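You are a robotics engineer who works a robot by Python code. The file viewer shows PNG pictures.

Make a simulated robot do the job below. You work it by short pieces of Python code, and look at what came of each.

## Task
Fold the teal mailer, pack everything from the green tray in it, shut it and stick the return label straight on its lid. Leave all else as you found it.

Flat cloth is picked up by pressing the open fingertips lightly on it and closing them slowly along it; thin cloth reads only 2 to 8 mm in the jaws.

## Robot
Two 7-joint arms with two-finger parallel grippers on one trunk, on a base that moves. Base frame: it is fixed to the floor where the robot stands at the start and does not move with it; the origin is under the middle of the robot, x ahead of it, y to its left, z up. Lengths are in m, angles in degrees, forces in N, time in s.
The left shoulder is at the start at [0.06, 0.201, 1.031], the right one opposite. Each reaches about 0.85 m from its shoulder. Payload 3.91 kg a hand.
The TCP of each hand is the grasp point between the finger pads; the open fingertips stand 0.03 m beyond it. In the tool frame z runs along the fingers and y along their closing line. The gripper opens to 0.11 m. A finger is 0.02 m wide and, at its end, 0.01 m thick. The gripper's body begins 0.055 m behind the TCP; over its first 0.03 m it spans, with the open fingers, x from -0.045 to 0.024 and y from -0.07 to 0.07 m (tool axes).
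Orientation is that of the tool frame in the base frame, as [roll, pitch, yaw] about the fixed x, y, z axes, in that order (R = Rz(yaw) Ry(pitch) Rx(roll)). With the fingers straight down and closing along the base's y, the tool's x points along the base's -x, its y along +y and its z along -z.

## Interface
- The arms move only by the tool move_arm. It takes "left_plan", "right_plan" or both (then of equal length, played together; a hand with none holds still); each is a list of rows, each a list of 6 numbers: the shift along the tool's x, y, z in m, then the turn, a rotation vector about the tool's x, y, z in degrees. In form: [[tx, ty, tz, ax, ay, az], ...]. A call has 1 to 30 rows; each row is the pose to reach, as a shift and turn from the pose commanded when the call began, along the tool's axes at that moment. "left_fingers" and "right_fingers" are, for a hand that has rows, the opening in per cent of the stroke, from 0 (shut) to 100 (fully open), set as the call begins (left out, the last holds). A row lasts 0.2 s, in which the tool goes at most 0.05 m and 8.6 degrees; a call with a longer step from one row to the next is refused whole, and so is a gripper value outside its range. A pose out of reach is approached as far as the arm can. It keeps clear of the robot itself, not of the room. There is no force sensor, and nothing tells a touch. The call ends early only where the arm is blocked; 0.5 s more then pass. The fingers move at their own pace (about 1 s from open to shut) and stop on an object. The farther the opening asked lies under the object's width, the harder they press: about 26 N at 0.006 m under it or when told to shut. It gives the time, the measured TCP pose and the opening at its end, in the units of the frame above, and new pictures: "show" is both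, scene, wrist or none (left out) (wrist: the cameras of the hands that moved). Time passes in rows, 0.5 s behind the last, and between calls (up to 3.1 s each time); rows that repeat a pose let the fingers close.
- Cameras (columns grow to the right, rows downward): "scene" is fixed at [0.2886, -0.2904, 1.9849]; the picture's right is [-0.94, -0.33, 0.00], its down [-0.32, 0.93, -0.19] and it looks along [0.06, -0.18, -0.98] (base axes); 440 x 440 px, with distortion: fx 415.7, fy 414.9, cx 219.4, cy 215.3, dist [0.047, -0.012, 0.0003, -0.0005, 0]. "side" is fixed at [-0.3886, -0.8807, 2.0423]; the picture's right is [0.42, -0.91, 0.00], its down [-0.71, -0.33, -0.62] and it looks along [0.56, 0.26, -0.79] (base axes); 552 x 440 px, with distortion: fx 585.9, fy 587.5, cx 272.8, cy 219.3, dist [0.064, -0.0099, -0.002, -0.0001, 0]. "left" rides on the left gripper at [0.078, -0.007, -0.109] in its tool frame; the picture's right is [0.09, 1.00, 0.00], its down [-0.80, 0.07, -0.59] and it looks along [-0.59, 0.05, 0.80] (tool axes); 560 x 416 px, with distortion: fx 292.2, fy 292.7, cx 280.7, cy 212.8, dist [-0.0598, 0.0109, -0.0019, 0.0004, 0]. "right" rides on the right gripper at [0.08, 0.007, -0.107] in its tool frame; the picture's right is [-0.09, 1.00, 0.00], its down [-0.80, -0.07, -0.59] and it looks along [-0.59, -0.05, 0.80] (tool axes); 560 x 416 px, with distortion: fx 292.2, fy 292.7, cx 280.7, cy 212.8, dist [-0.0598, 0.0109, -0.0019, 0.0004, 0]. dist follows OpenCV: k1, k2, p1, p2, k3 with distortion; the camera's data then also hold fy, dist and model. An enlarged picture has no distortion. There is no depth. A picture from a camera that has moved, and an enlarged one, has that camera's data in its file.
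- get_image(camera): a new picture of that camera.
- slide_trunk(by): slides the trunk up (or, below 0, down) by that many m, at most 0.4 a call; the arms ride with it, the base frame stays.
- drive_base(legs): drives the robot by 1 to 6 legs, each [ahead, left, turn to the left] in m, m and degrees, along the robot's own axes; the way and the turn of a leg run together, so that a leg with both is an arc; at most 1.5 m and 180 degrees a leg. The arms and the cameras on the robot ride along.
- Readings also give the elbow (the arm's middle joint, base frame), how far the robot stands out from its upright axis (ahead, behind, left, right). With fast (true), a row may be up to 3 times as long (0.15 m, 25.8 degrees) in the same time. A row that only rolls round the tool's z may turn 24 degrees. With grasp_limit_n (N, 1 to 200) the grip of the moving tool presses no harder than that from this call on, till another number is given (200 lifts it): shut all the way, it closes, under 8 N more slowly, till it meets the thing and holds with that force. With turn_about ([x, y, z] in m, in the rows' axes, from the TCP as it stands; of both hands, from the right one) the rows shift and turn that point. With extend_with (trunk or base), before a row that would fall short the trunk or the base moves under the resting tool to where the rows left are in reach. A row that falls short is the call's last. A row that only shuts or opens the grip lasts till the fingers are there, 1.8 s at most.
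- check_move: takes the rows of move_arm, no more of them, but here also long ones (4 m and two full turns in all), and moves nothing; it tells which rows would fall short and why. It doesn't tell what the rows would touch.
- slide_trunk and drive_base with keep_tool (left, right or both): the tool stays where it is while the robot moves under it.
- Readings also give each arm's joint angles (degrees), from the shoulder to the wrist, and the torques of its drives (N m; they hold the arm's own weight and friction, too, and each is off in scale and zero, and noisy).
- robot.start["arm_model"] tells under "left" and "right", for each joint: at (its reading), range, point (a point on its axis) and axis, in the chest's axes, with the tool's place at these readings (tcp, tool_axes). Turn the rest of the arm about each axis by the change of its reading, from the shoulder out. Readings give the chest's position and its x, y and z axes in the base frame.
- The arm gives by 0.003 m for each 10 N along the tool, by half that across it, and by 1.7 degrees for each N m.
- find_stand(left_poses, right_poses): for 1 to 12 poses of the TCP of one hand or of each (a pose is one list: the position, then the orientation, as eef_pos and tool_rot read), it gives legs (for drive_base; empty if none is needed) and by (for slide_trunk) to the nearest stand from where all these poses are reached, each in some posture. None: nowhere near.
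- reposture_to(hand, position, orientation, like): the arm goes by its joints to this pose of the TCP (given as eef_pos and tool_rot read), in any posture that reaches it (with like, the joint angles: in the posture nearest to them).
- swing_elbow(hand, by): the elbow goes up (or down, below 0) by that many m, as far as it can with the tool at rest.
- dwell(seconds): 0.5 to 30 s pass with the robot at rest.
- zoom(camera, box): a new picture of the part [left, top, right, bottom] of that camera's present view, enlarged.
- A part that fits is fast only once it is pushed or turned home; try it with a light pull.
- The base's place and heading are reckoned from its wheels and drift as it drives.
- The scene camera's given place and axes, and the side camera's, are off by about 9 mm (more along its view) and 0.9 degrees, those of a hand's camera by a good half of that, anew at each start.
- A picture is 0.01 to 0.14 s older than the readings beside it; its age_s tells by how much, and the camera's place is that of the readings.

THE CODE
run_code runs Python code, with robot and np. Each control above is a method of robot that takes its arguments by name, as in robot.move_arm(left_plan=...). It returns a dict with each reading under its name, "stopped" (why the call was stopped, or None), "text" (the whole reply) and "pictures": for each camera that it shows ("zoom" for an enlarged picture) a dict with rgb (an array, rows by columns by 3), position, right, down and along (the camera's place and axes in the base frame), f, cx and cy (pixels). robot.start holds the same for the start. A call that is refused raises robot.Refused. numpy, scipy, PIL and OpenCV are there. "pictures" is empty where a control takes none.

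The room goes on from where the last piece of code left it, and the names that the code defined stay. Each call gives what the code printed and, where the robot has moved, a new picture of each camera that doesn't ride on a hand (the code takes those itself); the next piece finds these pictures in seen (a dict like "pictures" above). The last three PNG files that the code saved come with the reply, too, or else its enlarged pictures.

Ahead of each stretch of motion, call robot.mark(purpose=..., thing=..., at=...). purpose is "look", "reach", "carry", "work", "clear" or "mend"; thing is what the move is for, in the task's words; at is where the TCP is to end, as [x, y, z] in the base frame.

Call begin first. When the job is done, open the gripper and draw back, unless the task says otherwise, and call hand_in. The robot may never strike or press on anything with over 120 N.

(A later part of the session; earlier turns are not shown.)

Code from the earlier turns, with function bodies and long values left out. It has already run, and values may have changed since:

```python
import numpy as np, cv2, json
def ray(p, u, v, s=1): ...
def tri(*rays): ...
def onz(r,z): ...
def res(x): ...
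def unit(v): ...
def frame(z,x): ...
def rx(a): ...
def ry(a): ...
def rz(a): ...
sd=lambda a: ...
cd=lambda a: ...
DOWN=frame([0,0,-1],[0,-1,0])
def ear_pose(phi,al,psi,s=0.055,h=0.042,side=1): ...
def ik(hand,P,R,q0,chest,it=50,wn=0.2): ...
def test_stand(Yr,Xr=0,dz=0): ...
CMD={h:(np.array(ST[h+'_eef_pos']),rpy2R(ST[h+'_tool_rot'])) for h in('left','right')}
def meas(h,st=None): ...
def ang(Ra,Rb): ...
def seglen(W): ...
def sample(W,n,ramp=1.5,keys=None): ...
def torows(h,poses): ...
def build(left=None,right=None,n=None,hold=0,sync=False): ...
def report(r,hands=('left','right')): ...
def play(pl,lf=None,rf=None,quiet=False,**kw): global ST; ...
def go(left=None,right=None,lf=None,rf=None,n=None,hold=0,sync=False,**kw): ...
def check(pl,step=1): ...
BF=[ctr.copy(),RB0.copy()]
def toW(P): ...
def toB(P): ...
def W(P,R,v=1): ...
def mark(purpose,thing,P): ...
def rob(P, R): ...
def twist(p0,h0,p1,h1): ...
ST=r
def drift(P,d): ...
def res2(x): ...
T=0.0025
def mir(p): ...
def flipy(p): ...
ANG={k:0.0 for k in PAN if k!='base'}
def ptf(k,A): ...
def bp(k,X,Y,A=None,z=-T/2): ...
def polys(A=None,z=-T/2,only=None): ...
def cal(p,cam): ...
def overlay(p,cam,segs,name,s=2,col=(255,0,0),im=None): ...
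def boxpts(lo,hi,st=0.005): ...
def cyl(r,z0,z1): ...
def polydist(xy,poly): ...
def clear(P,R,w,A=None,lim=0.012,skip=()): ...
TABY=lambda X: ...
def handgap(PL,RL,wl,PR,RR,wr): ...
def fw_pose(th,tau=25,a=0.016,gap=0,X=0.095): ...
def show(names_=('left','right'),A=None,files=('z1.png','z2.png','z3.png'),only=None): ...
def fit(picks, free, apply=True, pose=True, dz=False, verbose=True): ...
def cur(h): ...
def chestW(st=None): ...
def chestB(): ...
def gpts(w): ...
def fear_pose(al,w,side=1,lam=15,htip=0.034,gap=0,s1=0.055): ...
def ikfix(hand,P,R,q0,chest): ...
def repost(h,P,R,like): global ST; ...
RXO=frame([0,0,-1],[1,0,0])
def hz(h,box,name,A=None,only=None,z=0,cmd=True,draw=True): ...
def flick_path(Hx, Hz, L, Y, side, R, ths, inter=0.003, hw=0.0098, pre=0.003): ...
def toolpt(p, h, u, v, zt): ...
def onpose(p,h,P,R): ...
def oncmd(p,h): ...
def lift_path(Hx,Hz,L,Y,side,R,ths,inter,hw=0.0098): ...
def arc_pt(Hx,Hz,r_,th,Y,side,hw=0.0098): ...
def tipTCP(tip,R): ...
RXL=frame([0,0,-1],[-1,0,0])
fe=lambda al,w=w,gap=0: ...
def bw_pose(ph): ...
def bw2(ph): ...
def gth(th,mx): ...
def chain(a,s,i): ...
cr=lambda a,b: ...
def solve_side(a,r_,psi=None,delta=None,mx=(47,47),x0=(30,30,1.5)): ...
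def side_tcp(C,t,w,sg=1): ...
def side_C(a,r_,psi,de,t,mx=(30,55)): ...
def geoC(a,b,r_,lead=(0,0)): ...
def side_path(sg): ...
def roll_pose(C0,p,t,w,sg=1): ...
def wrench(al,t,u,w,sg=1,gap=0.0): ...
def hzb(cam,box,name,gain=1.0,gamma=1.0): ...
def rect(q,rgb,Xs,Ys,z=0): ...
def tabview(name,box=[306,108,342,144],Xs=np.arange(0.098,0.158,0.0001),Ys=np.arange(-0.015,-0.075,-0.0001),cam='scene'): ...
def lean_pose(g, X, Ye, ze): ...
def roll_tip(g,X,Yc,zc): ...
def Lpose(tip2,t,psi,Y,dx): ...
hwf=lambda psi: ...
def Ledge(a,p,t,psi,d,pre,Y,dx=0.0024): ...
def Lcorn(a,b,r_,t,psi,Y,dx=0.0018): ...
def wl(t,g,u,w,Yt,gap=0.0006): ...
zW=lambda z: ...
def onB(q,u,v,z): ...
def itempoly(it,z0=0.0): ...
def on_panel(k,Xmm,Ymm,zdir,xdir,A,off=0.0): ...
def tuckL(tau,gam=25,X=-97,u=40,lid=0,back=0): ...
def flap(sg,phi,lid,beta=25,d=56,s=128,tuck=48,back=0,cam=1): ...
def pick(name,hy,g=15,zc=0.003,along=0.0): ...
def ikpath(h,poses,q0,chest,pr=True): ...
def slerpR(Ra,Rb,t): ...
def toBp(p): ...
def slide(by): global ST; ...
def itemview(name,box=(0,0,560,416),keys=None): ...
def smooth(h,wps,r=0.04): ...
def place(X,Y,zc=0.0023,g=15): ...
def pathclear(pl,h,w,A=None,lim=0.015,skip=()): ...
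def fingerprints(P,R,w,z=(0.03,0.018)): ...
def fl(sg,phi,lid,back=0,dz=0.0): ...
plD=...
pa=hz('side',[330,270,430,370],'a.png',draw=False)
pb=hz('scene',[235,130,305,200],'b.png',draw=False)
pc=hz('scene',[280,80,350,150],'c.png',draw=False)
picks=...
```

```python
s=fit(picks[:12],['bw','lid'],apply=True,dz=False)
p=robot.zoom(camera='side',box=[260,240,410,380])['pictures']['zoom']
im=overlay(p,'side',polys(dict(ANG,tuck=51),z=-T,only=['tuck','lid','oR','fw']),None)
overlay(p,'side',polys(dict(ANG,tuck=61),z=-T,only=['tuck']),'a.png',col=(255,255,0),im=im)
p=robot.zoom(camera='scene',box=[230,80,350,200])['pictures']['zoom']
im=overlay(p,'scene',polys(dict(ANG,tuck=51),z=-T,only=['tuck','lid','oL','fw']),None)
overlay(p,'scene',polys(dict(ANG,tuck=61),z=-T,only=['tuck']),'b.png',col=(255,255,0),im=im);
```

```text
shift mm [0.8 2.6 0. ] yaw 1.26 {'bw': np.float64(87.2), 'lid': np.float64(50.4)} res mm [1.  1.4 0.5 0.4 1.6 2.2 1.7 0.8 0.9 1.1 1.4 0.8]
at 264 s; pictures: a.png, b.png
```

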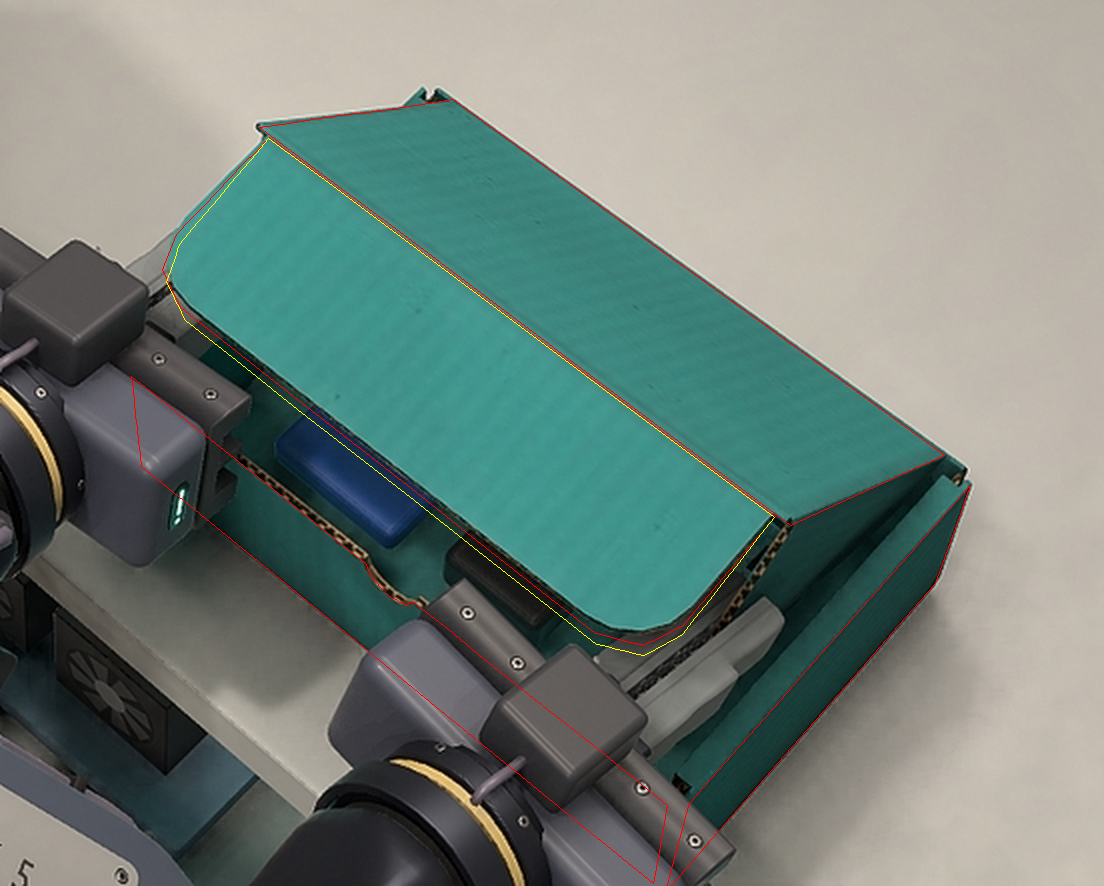

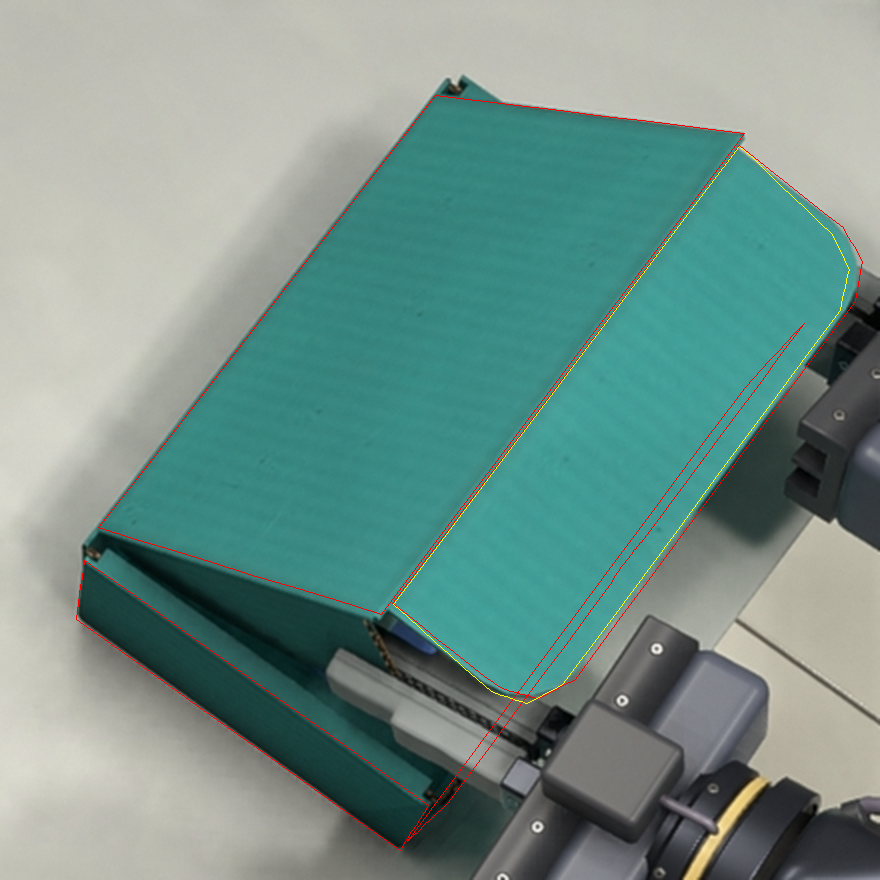

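```python
ANG.update(tuck=50)
print(RXO,RXL)
WC=0.058
def corner(alpha,tau,lean=None,u=41,bw=None,X=0.0,gap=0.002):
    bw=bw or ANG['bw']; A=dict(ANG,bw=bw,lid=180-bw-alpha,tuck=tau,dL=88,dR=88)
    K=bp('tuck',X*1000,287.7+u,A,z=-T); Rl,tl=ptf('lid',A)
    def mk(g): R=rx(g)@RXO; return K-R@np.array([0,WC/2,0.03]),R
    if lean is None:
        from scipy.optimize import brentq
        def f(g): P,R=mk(g); F=P+R@np.array([0,-WC/2,0.03]); return -((F-tl)@Rl)[2]-T-gap
        lean=brentq(f,-40,70)
    P,R=mk(lean); return P,R,A,lean
for a,t in[(42.4,50),(42,65),(41,80),(40,95),(39,106),(30,106),(20,106),(17,106)]:
    P,R,A,g=corner(a,t); print(a,t,round(g,1),np.round(P*1000),{k:float(v) for k,v in clear(P,R,WC,A,lim=0.012).items()},'tip',np.round(1000*bp('tuck',0,349,A,z=-T)))
P0,R0=cur('right'); Pc,Rc,_,_=corner(42.4,50)
Rm=rx(55)@DOWN
wR=smooth('right',[W(P0-0.03*R0[:,2]+[0.006,0,0.002],R0,0.6),W([0.155,-0.085,0.145],slerpR(R0,Rc,0.22)),W([0.135,-0.06,0.222],slerpR(R0,Rc,0.62)),W(Pc+[0.012,0,0.025],Rc),W(Pc,Rc,0.45)],0.022)
plR=build(right=wR); print(len(plR['right']))
Ar=dict(ANG,dR=88)
for p in plR['right']:
    P,R=toBp(p); print(np.round(P*1000),{k:float(v) for k,v in clear(P,R,WC,Ar,lim=0.015).items()},handgap(*cur('left'),0.002,P,R,WC))
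r=robot.check_move(right_plan=torows('right',plR['right'])); print(r['text'])
```

```text
[[ 1.  0.  0.]
 [ 0. -1.  0.]
 [ 0.  0. -1.]] [[-1.  0.  0.]
 [ 0.  1.  0.]
 [ 0.  0. -1.]]
42.4 50 -6.7 [  0. -38. 187.] {('fp', 'tuck'): 0.0, ('fm', 'lid'): 2.0} tip [  0. -91. 158.]
42 65 1.4 [  0. -40. 180.] {('fp', 'tuck'): 0.0, ('fm', 'lid'): 2.0} tip [  0. -87. 141.]
41 80 7.5 [  0. -40. 171.] {('fp', 'tuck'): 0.0, ('fm', 'lid'): 2.0} tip [  0. -80. 125.]
40 95 9.7 [  0. -35. 162.] {('fp', 'tuck'): 0.0, ('fm', 'lid'): 2.0} tip [  0. -70. 111.]
39 106 8.9 [  0. -28. 155.] {('fp', 'tuck'): 0.0, ('fm', 'lid'): 2.0} tip [  0. -60. 102.]
30 106 17.9 [  0. -41. 137.] {('fp', 'tuck'): 0.0, ('fm', 'lid'): 2.0} tip [  0. -64.  80.]
20 106 27.9 [  0. -51. 116.] {('fp', 'fw'): 7.6, ('fp', 'tuck'): 0.0, ('fm', 'lid'): 2.0} tip [  0. -64.  55.]
17 106 30.9 [  0. -54. 109.] {('fp', 'fw'): 3.7, ('fp', 'tuck'): 0.0, ('fm', 'lid'): 2.0} tip [  0. -64.  48.]
20
[ 98. -64. 114.] {('body', 'tuck'): 13.1} 47.5
[106. -81. 122.] {} 58.9
[120. -85. 130.] {('fp', 'tuck'): 12.6} 79.3
[135. -85. 136.] {('fp', 'tuck'): 11.4} 100.3
[146. -84. 144.] {('fp', 'tuck'): 11.3} 114.6
[150. -82. 154.] {('fp', 'tuck'): 10.7} 123.9
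[150. -79. 165.] {('fp', 'tuck'): 7.6} 129.6
[147. -75. 177.] {('fp', 'tuck'): 2.0} 134.4
[144. -71. 188.] {('fp', 'tuck'): 2.5} 133.8
[141. -67. 200.] {('fp', 'tuck'): 10.0} 133.2
[136. -63. 211.] {} 132.4
[127. -60. 218.] {} 127.8
[112. -56. 220.] {} 116.8
[ 92. -52. 219.] {} 101.2
[ 72. -49. 217.] {} 86.5
[ 52. -45. 215.] {} 72.7
[ 33. -42. 214.] {} 60.2
[ 14. -39. 208.] {} 46.8
[  3. -38. 193.] {('fp', 'tuck'): 5.5, ('fm', 'lid'): 6.1} 31.7
[ -0. -38. 187.] {('fp', 'tuck'): 0.0, ('fm', 'lid'): 1.9} 27.5
every row is in reach
at 264 s; pictures: scene, side
```

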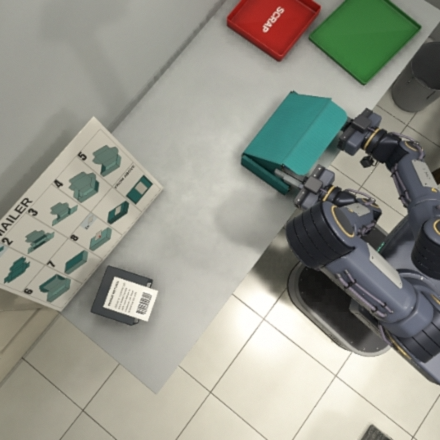

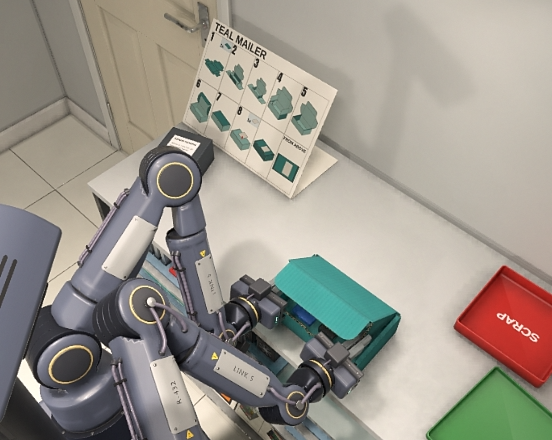

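```python
wR=smooth('right',[W(P0-0.032*R0[:,2]+[0.008,0,0.001],R0,0.6),W([0.172,-0.092,0.143],slerpR(R0,Rc,0.22)),W([0.15,-0.07,0.226],slerpR(R0,Rc,0.62)),W(Pc+[0.012,0,0.028],Rc),W(Pc+[0,0,0.0005],Rc,0.4)],0.022)
plR=build(right=wR); print(len(plR['right']))
pathclear(plR,'right',WC,Ar,lim=0.016)
r=robot.check_move(right_plan=torows('right',plR['right'])); print(r['text'])
assert 'every row' in r['text']
mark('clear','right dust flap of the teal mailer',CMD['right'][0])
r=play({'right':[CMD['right']]},rf=100*WC/0.11,quiet=True); print(r['right_grip_width'])
pa=hz('side',[330,270,430,370],'a.png',A=Ar,only=['dR','lid','tuck'],z=-T)
pb=hz('scene',[230,80,350,200],'b.png',A=Ar,only=['oL','lid','tuck'],z=-T)
```

```text
21
[ 98. -63. 114.] {('body', 'tuck'): 12.8}
[107. -83. 121.] {}
[125. -88. 128.] {('fp', 'tuck'): 15.0}
[143. -90. 134.] {}
[160. -91. 140.] {}
[166. -90. 150.] {}
[167. -87. 161.] {}
[164. -84. 173.] {}
[161. -81. 185.] {}
[158. -78. 198.] {}
[154. -74. 209.] {}
[147. -71. 219.] {}
[134. -67. 224.] {}
[114. -62. 223.] {}
[ 93. -57. 221.] {}
[ 71. -52. 220.] {}
[ 50. -47. 218.] {}
[ 28. -42. 216.] {}
[  9. -38. 206.] {}
[  2. -38. 192.] {('fp', 'tuck'): 5.3, ('fm', 'lid'): 5.9}
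[ -0. -38. 188.] {('fp', 'tuck'): 0.4, ('fm', 'lid'): 2.3}
every row is in reach
0.0584
at 265 s; pictures: scene, side, a.png, b.png
```

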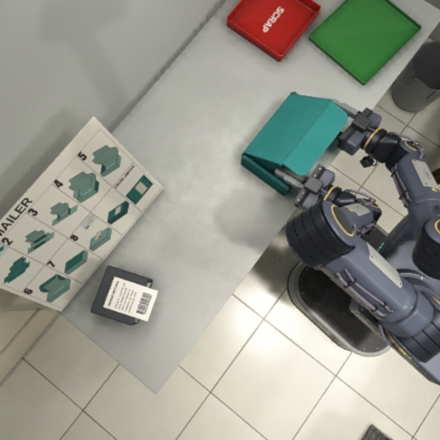

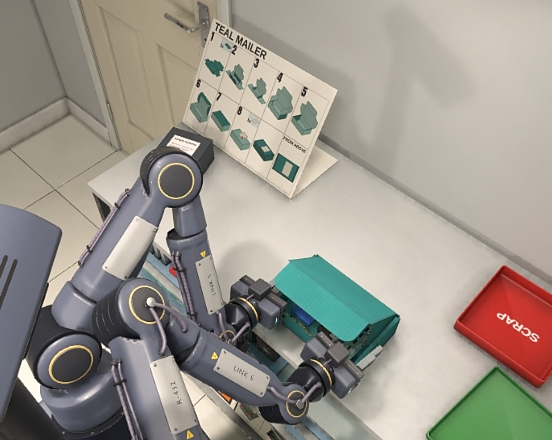

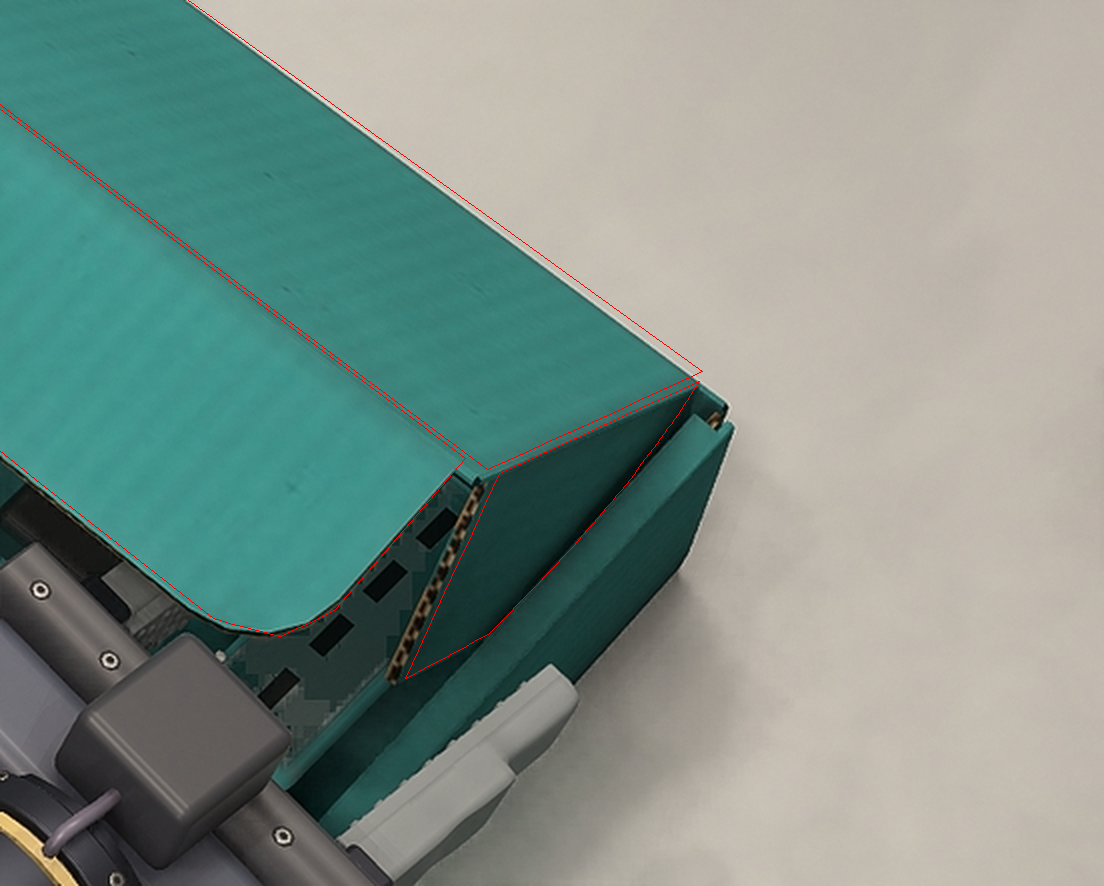

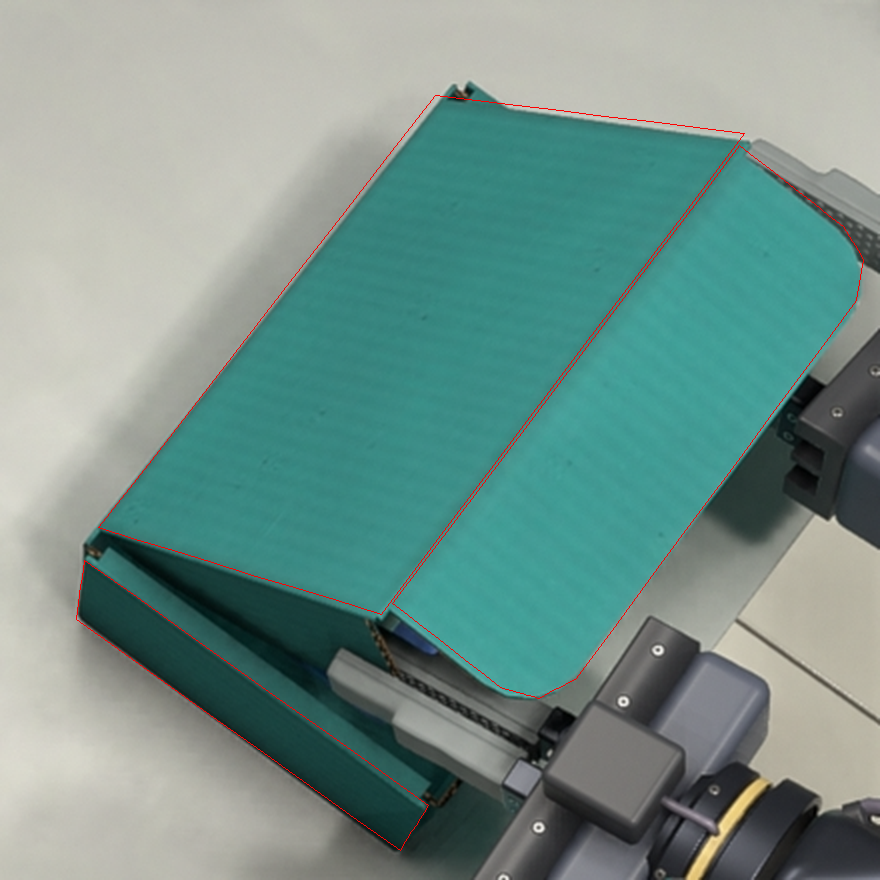

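```python
picks=[('scene',pb,77,619,'oL',-116.3,75.5,-T),('scene',pb,401,850,'oL',-116.3,-75.5,-T),('scene',pb,84,563,'oL',-184.5,75.5,-T),('scene',pb,428,806,'oL',-184.5,-75.5,-T),
('scene',pb,99,529,'lid',-105,142.5,-T),('scene',pb,391,608,'tuck',-100,287.7,-T),('scene',pb,470,82,'oR',184.5,75.5,-T/2),('scene',pb,744,155,'tuck',100,287.7,-T),
('side',pa,734,426,'oR',184.5,75.5,-T),('side',pa,686,562,'oR',116.3,75.5,-T),('side',pa,456,472,'tuck',100,287.7,-T),('side',pa,699,385,'lid',105,142.5,-T)]
s=fit(picks,['bw','lid'],apply=True,dz=False)
al=180-ANG['bw']-ANG['lid']; print(al)
P0,R0=cur('right'); Pc,Rc,_,g=corner(al,50); Ar=dict(ANG,dR=88)
wR=smooth('right',[W(P0-0.032*R0[:,2]+[0.008,0,0.001],R0,0.6),W([0.172,-0.092,0.143],slerpR(R0,Rc,0.22)),W([0.15,-0.07,0.226],slerpR(R0,Rc,0.62)),W(Pc+[0.012,0,0.028],Rc),W(Pc+[0,0,0.0005],Rc,0.4)],0.022)
plR=build(right=wR)
r=robot.check_move(right_plan=torows('right',plR['right'])); print(r['text'])
assert 'every row' in r['text']
mark('reach','tuck flap of the teal mailer',toW(Pc))
r=play(plR)
print(np.round(toB(ST['left_elbow']),3),np.round(toB(ST['right_elbow']),3))
p=hz('right',[100,0,460,270],'a.png',only=['lid','tuck','oR','dR'],z=-T)
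pa=hz('side',[260,230,420,380],'b.png',only=['dR','lid','tuck','oR'],z=-T)
```

```text
shift mm [-0.2 -1.8 -0. ] yaw -0.7 {'bw': np.float64(86.7), 'lid': np.float64(51.4)} res mm [0.5 1.5 1.7 0.7 1.1 0.8 0.9 0.7 0.3 0.3 0.8 1. ]
41.9123066181203
every row is in reach
t 269.9 stopped None
left B [-99.7 -51.9 114. ] meas-cmd mm [ 0.5 -1.1  2.3] deg [ 0.77  0.16 -0.07] w 0.0018 q [-4.3, 57.4, 18.5, 132.6, -152.4, 94.4, 154.2] tau [-2.81, -10.99, 1.85, 0.02, 0.2, -0.09, -0.02]
right B [  0.4 -38.  187.5] meas-cmd mm [0.4 0.6 1. ] deg [-0.1  -0.    0.11] w 0.0584 q [-62.6, 82.1, -92.1, 71.4, -118.4, -97.2, 74.6] tau [-4.42, -15.75, -4.66, -2.28, 0.14, -0.03, 0.02]
chest [-0.2541, -0.5297, 1.1212]
[-0.25  -0.175  0.417] [-0.082 -0.32   0.387]
at 270 s; pictures: scene, side, a.png, b.png
```

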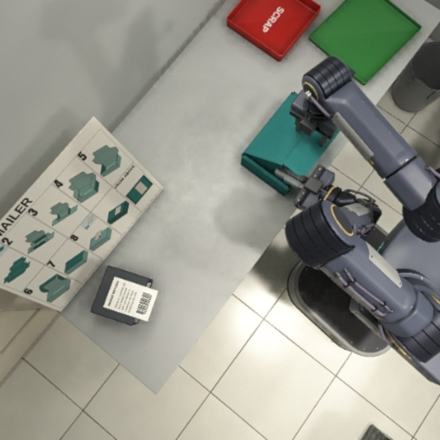

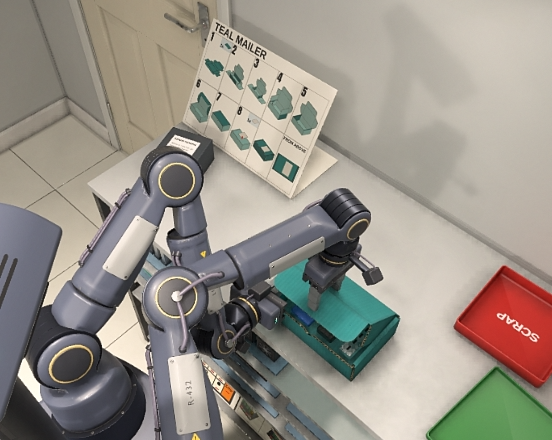

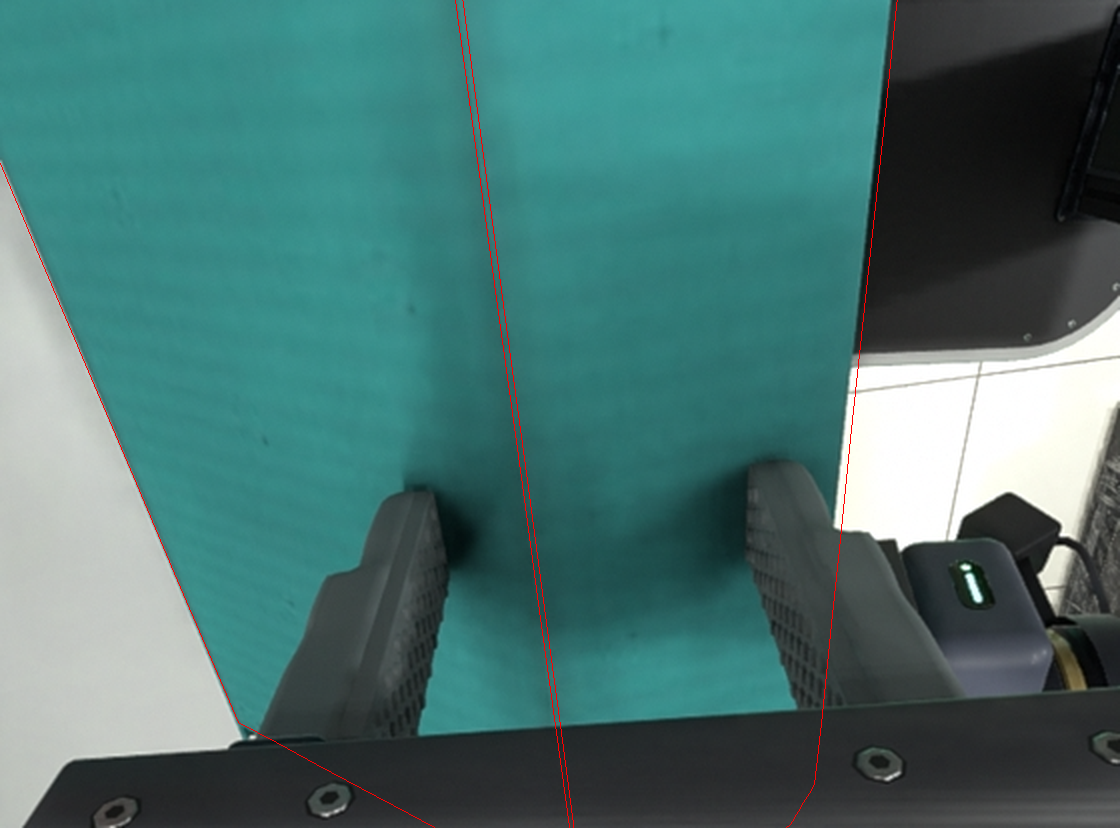

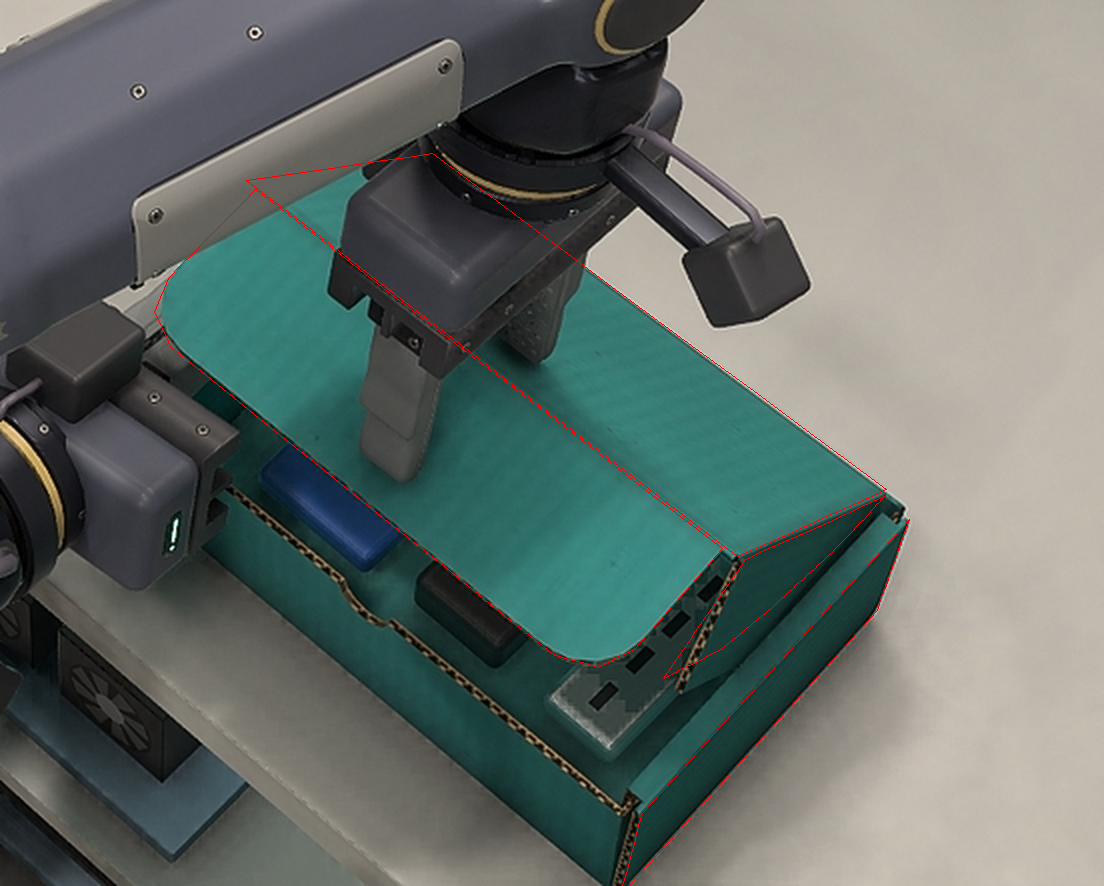

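```python
WL=0.09
Rb=frame([sd(40),0,-cd(40)],[-cd(40),0,-sd(40)])
Yb=bp('bw',0,142.5,z=-T)[1]; print(Yb)
Pb=np.array([0.015,Yb+0.0008+WL/2+0.0125,0.045])-0.03*Rb[:,2]
P1,R1=cur('left')
wL=smooth('left',[W(P1-0.03*R1[:,2]+[-0.006,0,0.001],R1,0.6),W([-0.195,-0.085,0.135],slerpR(R1,Rb,0.18)),W([-0.195,0.02,0.155],slerpR(R1,Rb,0.55)),W([-0.10,0.135,0.14],slerpR(R1,Rb,0.92)),W(Pb-0.035*Rb[:,2]+[0,0.007,0],Rb),W(Pb,Rb,0.45)],0.03)
plL=build(left=wL); print(len(plL['left']))
Al=dict(ANG,dR=88,dL=88)
print({k:float(v) for k,v in clear(P1,R1,WL,Al,lim=0.02).items()})
for p in plL['left']:
    P,R=toBp(p); G=np.vstack(list(gpts(WL).values()))@R.T+P; m=G[:,1]>0.13
    print(np.round(P*1000),{k:float(v) for k,v in clear(P,R,WL,Al,lim=0.02).items()},handgap(P,R,WL,*cur('right'),WC),'minX(Y>.13)',round(G[m,0].min(),3) if m.any() else None)
r=robot.check_move(left_plan=torows('left',plL['left'])); print(r['text'])
for a,t in[(39,106),(17,106)]: print(handgap(Pb,Rb,WL,*corner(a,t)[:2],WC))
```

```text
0.0794635048272719
19
{('body', 'tuck'): 2.5, ('fm', 'tuck'): 15.4}
[-101.  -59.  114.] {('body', 'tuck'): 9.9, ('fm', 'tuck'): 15.2} 30.6 minX(Y>.13) None
[-114.  -77.  121.] {('fm', 'tuck'): 14.0} 52.3 minX(Y>.13) None
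[-149.  -82.  127.] {('fm', 'tuck'): 13.8, ('fm', 'dL'): 14.6} 83.7 minX(Y>.13) None
[-180.  -81.  133.] {} 112.5 minX(Y>.13) None
[-193.  -69.  138.] {} 124.5 minX(Y>.13) None
[-195.  -49.  142.] {} 127.1 minX(Y>.13) None
[-195.  -29.  146.] {} 124.5 minX(Y>.13) None
[-195.   -8.  150.] {} 124.0 minX(Y>.13) None
[-192.   13.  152.] {} 122.5 minX(Y>.13) None
[-182.   34.  153.] {} 116.7 minX(Y>.13) None
[-165.   57.  150.] {('fm', 'lid'): 13.6, ('fm', 'dL'): 13.3} 107.0 minX(Y>.13) None
[-146.   79.  147.] {('fm', 'lid'): 9.4, ('fm', 'dL'): 10.0} 100.7 minX(Y>.13) -0.176
[-127.  102.  144.] {('fm', 'lid'): 17.9} 98.1 minX(Y>.13) -0.236
[-107.  124.  140.] {} 99.4 minX(Y>.13) -0.311
[-75. 138. 124.] {} 87.9 minX(Y>.13) -0.289
[-41. 143. 103.] {('fm', 'bw'): 11.0, ('fm', 'lid'): 10.8} 79.0 minX(Y>.13) -0.254
[-19. 142.  86.] {('fm', 'bw'): 5.5, ('fm', 'lid'): 5.4} 76.1 minX(Y>.13) -0.231
[ -8. 139.  73.] {('body', 'lid'): 16.7, ('fm', 'bw'): 1.5, ('fm', 'lid'): 1.9} 76.5 minX(Y>.13) -0.22
[ -4. 138.  68.] {('body', 'lid'): 12.5, ('fm', 'bw'): 0.3, ('fm', 'lid'): 0.7} 75.4 minX(Y>.13) -0.216
left hand would fall short: row 4, 5, 6, 7, 8, 9, 10, 11, 12, 13, 14, 15, 16, 17, 18 (row 4: joint 5, 7 at its end (1 is at the shoulder); short by 0.032 m and 7.0 degrees; another posture of the arm reaches the last pose; with extend_with the robot looks for a place from which the rows are in reach)
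53.9
76.0
at 270 s; pictures: scene, side
```

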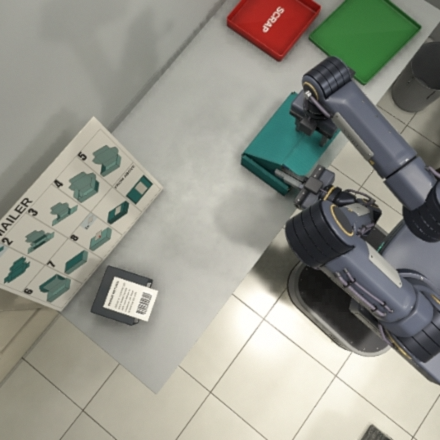

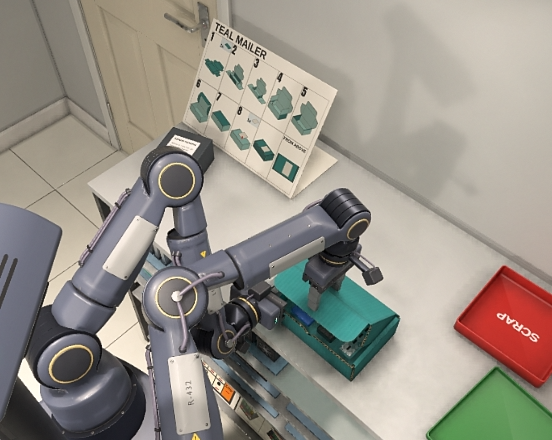

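```python
ps=robot.get_image(camera='side')['pictures']['side']; pc_=robot.get_image(camera='scene')['pictures']['scene']
qs_,qc_=cal(ps,'side'),cal(pc_,'scene')
STAND=[toB(tri(ray(qs_,*a,1),ray(qc_,*b,1))[0]) for a,b in[((292,197),(164,189)),((337,92),(95,117))]]
print(np.round(STAND,3),np.round(toB(onz(ray(qs_,337,160,1),zW(-0.0025))),3))
S0,S1=STAND; Sd=unit(toB(onz(ray(qs_,186,120,1),zW(-0.0025)))-S0)
SP=np.array([S0+(S1-S0)*a+Sd*b for a in np.linspace(0,1,30) for b in np.linspace(0,0.4,40)])
from scipy.spatial import cKDTree
ST_tree=cKDTree(SP)
def tryL(wL,pr=True):
    plL=build(left=wL); r=robot.check_move(left_plan=torows('left',plL['left'][:30])); print(len(plL['left']),r['text'])
    if pr:
        q=ST['left_joint angles']
        for p in plL['left']:
            P,R=toBp(p); G=np.vstack(list(gpts(WL).values()))@R.T+P; q=ikfix('left',P,R,q,chestB())[0]
            print(np.round(P*1000),{k:float(v) for k,v in clear(P,R,WL,Al,lim=0.02).items()},handgap(P,R,WL,*cur('right'),WC),'stand',round(ST_tree.query(G)[0].min(),3),np.round(q))
    return plL
wL=smooth('left',[W(P1-0.03*R1[:,2]+[-0.006,0,0.001],R1,0.6),W([-0.19,-0.09,0.125],rz(22)@rx(64)@DOWN),W([-0.195,-0.04,0.15],rz(12)@ry(12)@rx(26)@DOWN),W([-0.175,0.05,0.165],rz(-38)@rx(8)@DOWN),W([-0.085,0.135,0.14],rz(-80)@rx(28)@DOWN),W(Pb-0.035*Rb[:,2]+[0,0.007,0],Rb),W(Pb,Rb,0.45)],0.03)
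plL=tryL(wL)
```

```text
[[-0.302  0.202  0.005]
 [-0.301  0.352  0.258]] [-0.305  0.394 -0.003]
27 every row is in reach
[-101.  -59.  114.] {('body', 'tuck'): 10.1, ('fm', 'tuck'): 15.2} 30.7 stand 0.292 [  -4.   57.   19.  134. -151.   95.  154.]
[-114.  -78.  120.] {('fm', 'tuck'): 13.4} 49.5 stand 0.306 [  -4.   56.   21.  137. -147.   97.  155.]
[-142.  -84.  122.] {('fm', 'tuck'): 10.4, ('fm', 'dL'): 4.4} 65.6 stand 0.307 [  -2.   52.   23.  139. -140.   95.  155.]
[-169.  -86.  124.] {('body', 'tuck'): 18.7, ('fm', 'tuck'): 15.4, ('fm', 'dL'): 14.2} 84.1 stand 0.307 [   0.   47.   25.  139. -132.   90.  152.]
[-184.  -82.  128.] {('body', 'tuck'): 15.6} 89.1 stand 0.302 [   3.   41.   27.  137. -125.   81.  144.]
[-190.  -74.  133.] {('body', 'tuck'): 13.9} 84.0 stand 0.296 [   5.   36.   29.  134. -116.   71.  133.]
[-192.  -65.  137.] {('body', 'tuck'): 13.0} 72.1 stand 0.289 [   7.   32.   30.  129. -106.   64.  119.]
[-193.  -55.  142.] {('body', 'tuck'): 12.1} 62.6 stand 0.281 [  9.  30.  31. 123. -96.  59. 105.]
[-193.  -44.  146.] {('body', 'tuck'): 13.2} 58.4 stand 0.272 [ 10.  30.  32. 118. -86.  57.  89.]
[-192.  -32.  150.] {('body', 'tuck'): 19.2} 55.1 stand 0.26 [ 13.  31.  33. 112. -77.  57.  74.]
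[-190.  -19.  153.] {} 48.7 stand 0.247 [ 15.  32.  35. 107. -71.  57.  61.]
[-187.   -6.  156.] {} 48.7 stand 0.233 [ 17.  34.  37. 103. -66.  58.  48.]
[-185.    7.  158.] {} 51.7 stand 0.219 [ 19.  36.  40.  98. -62.  59.  36.]
[-182.   20.  160.] {} 56.5 stand 0.207 [ 21.  39.  42.  93. -59.  61.  25.]
[-178.   33.  162.] {('fm', 'dL'): 19.8} 61.8 stand 0.196 [ 22.  42.  44.  87. -56.  65.  14.]
[-172.   46.  162.] {('fm', 'lid'): 19.7, ('fm', 'dL'): 19.5} 64.0 stand 0.187 [ 22.  45.  46.  82. -54.  68.   4.]
[-163.   60.  161.] {('fm', 'lid'): 18.7, ('fm', 'dL'): 18.7} 65.1 stand 0.182 [ 22.  49.  48.  77. -53.  69.  -5.]
[-149.   74.  158.] {('fm', 'lid'): 15.8, ('fm', 'dL'): 15.9} 64.5 stand 0.179 [ 22.  52.  50.  74. -53.  69. -13.]
[-135.   88.  154.] {('fm', 'lid'): 16.2, ('fm', 'dL'): 17.4} 65.1 stand 0.181 [ 22.  55.  52.  70. -53.  69. -21.]
[-121.  101.  150.] {} 66.7 stand 0.181 [ 21.  59.  54.  66. -52.  69. -29.]
[-106.  115.  146.] {} 65.6 stand 0.179 [ 21.  63.  56.  61. -52.  69. -38.]
[-90. 128. 139.] {} 66.2 stand 0.173 [ 19.  67.  58.  56. -51.  70. -47.]
[-68. 137. 127.] {} 68.1 stand 0.154 [ 18.  72.  61.  50. -50.  71. -56.]
[-41. 142. 106.] {('fm', 'bw'): 12.2, ('fm', 'lid'): 11.8} 71.6 stand 0.143 [ 16.  78.  63.  45. -48.  70. -63.]
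[-20. 142.  86.] {('fm', 'bw'): 5.9, ('fm', 'lid'): 5.7} 75.5 stand 0.142 [ 15.  82.  64.  43. -47.  69. -67.]
[ -8. 139.  73.] {('body', 'lid'): 16.8, ('fm', 'bw'): 1.5, ('fm', 'lid'): 1.9} 76.5 stand 0.148 [ 15.  83.  64.  43. -48.  68. -67.]
[ -4. 138.  68.] {('body', 'lid'): 12.5, ('fm', 'bw'): 0.3, ('fm', 'lid'): 0.7} 75.4 stand 0.151 [ 15.  83.  64.  43. -48.  67. -67.]
at 270 s; pictures: scene, side
```

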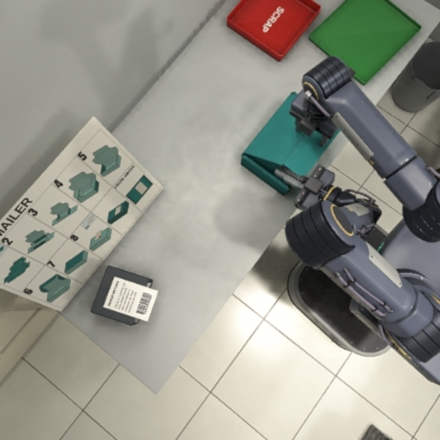

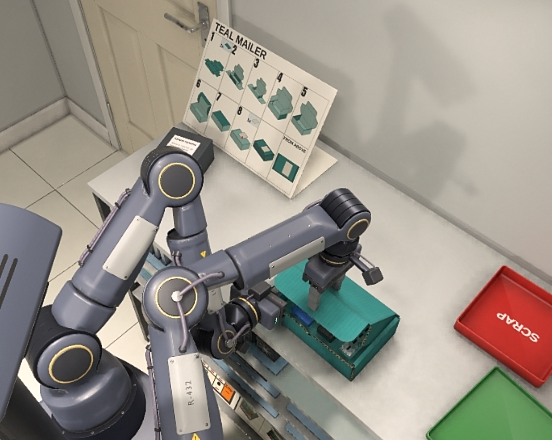

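```python
wL=smooth('left',[W(P1-0.04*R1[:,2]+[-0.006,0,0.001],R1,0.65),W([-0.195,-0.099,0.125],rz(20)@rx(64)@DOWN),W([-0.207,-0.04,0.15],rz(10)@ry(9)@rx(26)@DOWN),W([-0.183,0.05,0.165],rz(-38)@rx(8)@DOWN),W([-0.085,0.135,0.14],rz(-80)@rx(28)@DOWN),W(Pb-0.035*Rb[:,2]+[0,0.007,0],Rb),W(Pb,Rb,0.45)],0.025)
plL=tryL(wL)
mark('clear','left dust flap of the teal mailer',CMD['left'][0])
r=play({'left':[CMD['left']]},lf=100*WL/0.11,quiet=True); print(r['left_grip_width'])
pa=hz('side',[260,230,420,380],'a.png',A=Al,only=['dR','lid','tuck','oR'],z=-T)
pb=hz('scene',[230,80,350,200],'b.png',A=Al,only=['oL','lid','tuck','dL'],z=-T)
```

```text
27 every row is in reach
[-101.  -59.  114.] {('body', 'tuck'): 10.8, ('fm', 'tuck'): 15.2} 31.0 stand 0.293 [  -5.   57.   19.  134. -151.   95.  154.]
[-108.  -83.  121.] {('fm', 'tuck'): 14.3} 47.4 stand 0.312 [  -5.   57.   21.  138. -148.   99.  156.]
[-139.  -93.  124.] {('fm', 'tuck'): 12.9, ('fm', 'dL'): 15.0} 70.6 stand 0.314 [  -3.   52.   23.  141. -141.   96.  155.]
[-172.  -96.  124.] {('fm', 'dL'): 19.6} 91.7 stand 0.314 [   1.   47.   25.  142. -135.   92.  153.]
[-191.  -92.  128.] {} 101.2 stand 0.308 [   4.   40.   27.  140. -128.   81.  146.]
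[-198.  -82.  132.] {} 96.4 stand 0.299 [   7.   34.   29.  137. -120.   69.  135.]
[-201.  -71.  137.] {} 86.0 stand 0.29 [   9.   29.   29.  132. -110.   60.  121.]
[-203.  -60.  142.] {} 77.4 stand 0.281 [ 10.  27.  30. 126. -98.  54. 106.]
[-204.  -48.  146.] {} 73.6 stand 0.271 [ 12.  27.  30. 120. -86.  51.  89.]
[-204.  -34.  150.] {} 73.7 stand 0.259 [ 14.  28.  32. 114. -76.  51.  72.]
[-202.  -20.  153.] {} 67.9 stand 0.244 [ 17.  30.  34. 108. -69.  52.  58.]
[-198.   -7.  156.] {} 66.7 stand 0.23 [ 19.  32.  36. 104. -64.  54.  45.]
[-195.    6.  158.] {} 67.5 stand 0.216 [ 21.  34.  38.  99. -60.  56.  33.]
[-191.   19.  160.] {} 70.0 stand 0.204 [ 22.  37.  41.  93. -56.  59.  22.]
[-187.   33.  162.] {} 71.7 stand 0.192 [ 22.  41.  43.  87. -54.  63.  11.]
[-181.   47.  163.] {} 72.8 stand 0.183 [ 22.  44.  44.  82. -52.  67.   1.]
[-170.   61.  161.] {} 71.8 stand 0.178 [ 22.  48.  46.  77. -51.  69.  -7.]
[-155.   74.  158.] {('fm', 'lid'): 19.3, ('fm', 'dL'): 19.4} 69.2 stand 0.176 [ 22.  51.  48.  74. -51.  68. -15.]
[-139.   88.  154.] {('fm', 'lid'): 16.8, ('fm', 'dL'): 17.7} 68.5 stand 0.178 [ 22.  55.  50.  70. -51.  68. -22.]
[-123.  102.  150.] {} 69.6 stand 0.179 [ 21.  58.  52.  66. -50.  68. -30.]
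[-108.  115.  146.] {} 67.3 stand 0.177 [ 20.  62.  55.  61. -50.  69. -39.]
[-91. 128. 140.] {} 67.2 stand 0.173 [ 19.  66.  57.  55. -49.  70. -48.]
[-69. 137. 127.] {} 68.3 stand 0.154 [ 17.  71.  59.  50. -48.  70. -56.]
[-41. 142. 106.] {('fm', 'bw'): 12.4, ('fm', 'lid'): 12.0} 71.6 stand 0.143 [ 16.  77.  62.  45. -46.  70. -64.]
[-20. 142.  86.] {('fm', 'bw'): 5.9, ('fm', 'lid'): 5.7} 75.6 stand 0.142 [ 15.  81.  63.  42. -46.  69. -68.]
[ -8. 139.  73.] {('body', 'lid'): 16.8, ('fm', 'bw'): 1.5, ('fm', 'lid'): 1.9} 76.5 stand 0.148 [ 15.  82.  62.  43. -46.  67. -68.]
[ -4. 138.  68.] {('body', 'lid'): 12.5, ('fm', 'bw'): 0.3, ('fm', 'lid'): 0.7} 75.4 stand 0.151 [ 15.  83.  62.  43. -46.  67. -67.]
0.0903
at 272 s; pictures: scene, side, a.png, b.png
```

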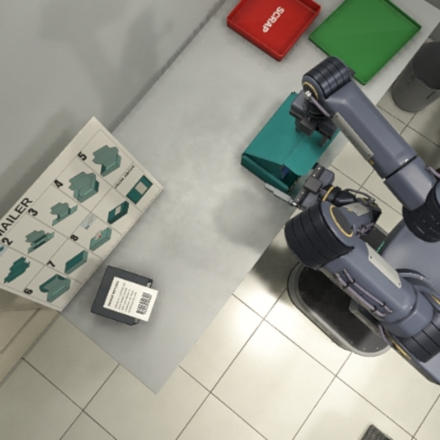

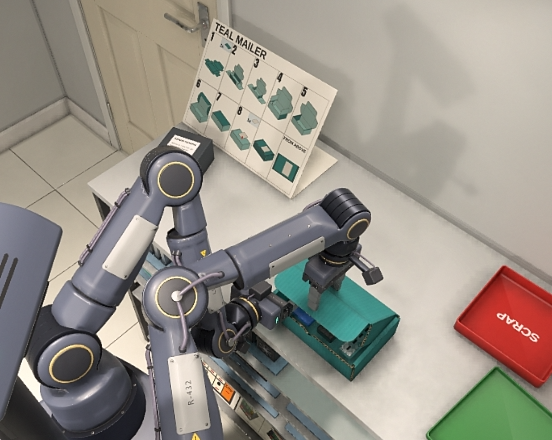

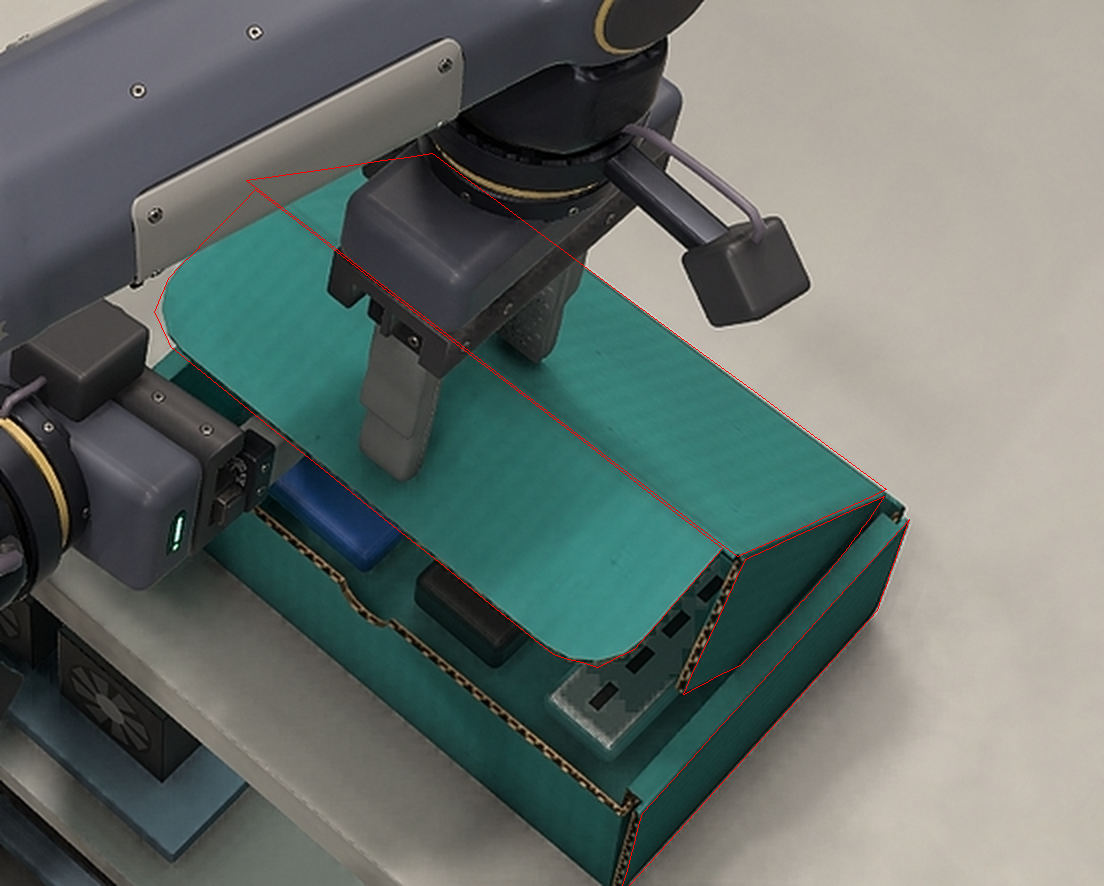

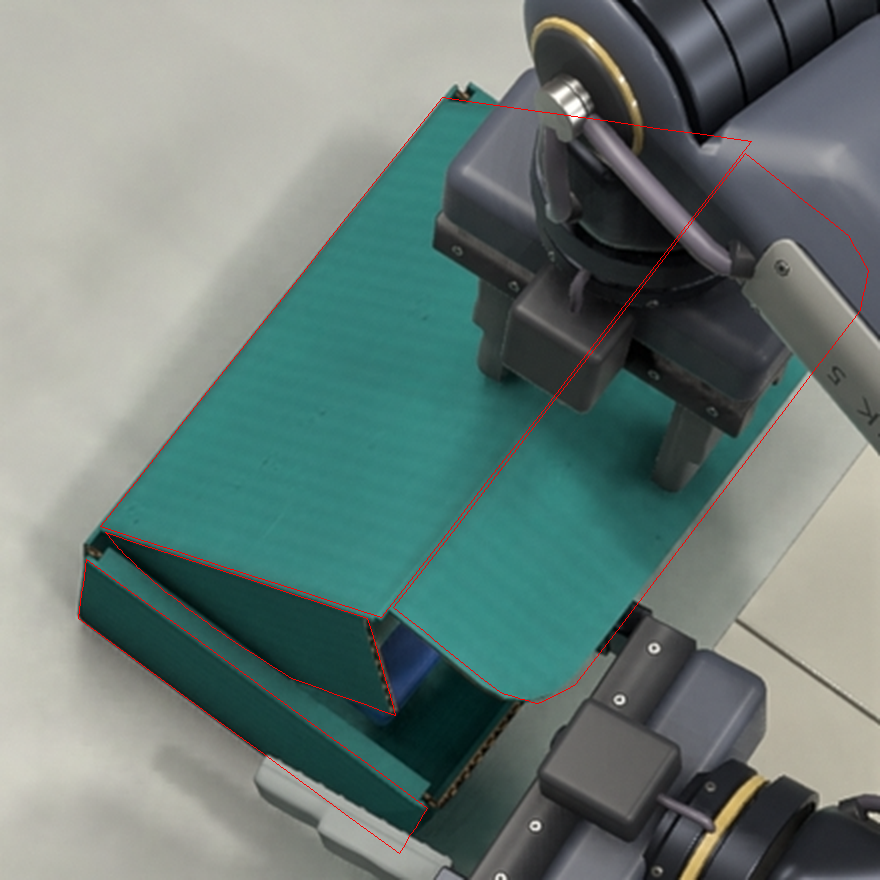

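```python
ANG.update(dL=88,dR=88)
mark('reach','back wall of the teal mailer',toW(Pb))
r=play(plL)
print(np.round(toB(ST['left_elbow']),3),np.round(toB(ST['right_elbow']),3))
p=hz('left',[140,0,460,270],'a.png',only=['bw','lid','oL'],z=-T)
pa=hz('side',[260,230,420,380],'b.png',only=['dR','lid','tuck','oR','fw'],z=-T)
```

```text
t 277.8 stopped None
left B [ -4.6 139.5  66.6] meas-cmd mm [-0.4  1.7 -1.4] deg [-0.08 -0.    0.15] w 0.09 q [14.8, 82.8, 61.8, 43.7, -46.0, 66.1, -67.5] tau [-7.48, -19.83, 4.83, 0.08, 0.75, -0.05, -0.14]
right B [ -0.2 -37.6 187.9] meas-cmd mm [-0.2  0.9  1.4] deg [-0.1  -0.    0.11] w 0.0585 q [-62.8, 82.1, -92.1, 71.8, -118.3, -97.0, 74.5] tau [-3.83, -15.22, -4.27, -2.94, 0.19, -0.02, 0.04]
chest [-0.2531, -0.5288, 1.1231]
[-0.303 -0.127  0.251] [-0.085 -0.318  0.387]
at 278 s; pictures: scene, side, a.png, b.png
```

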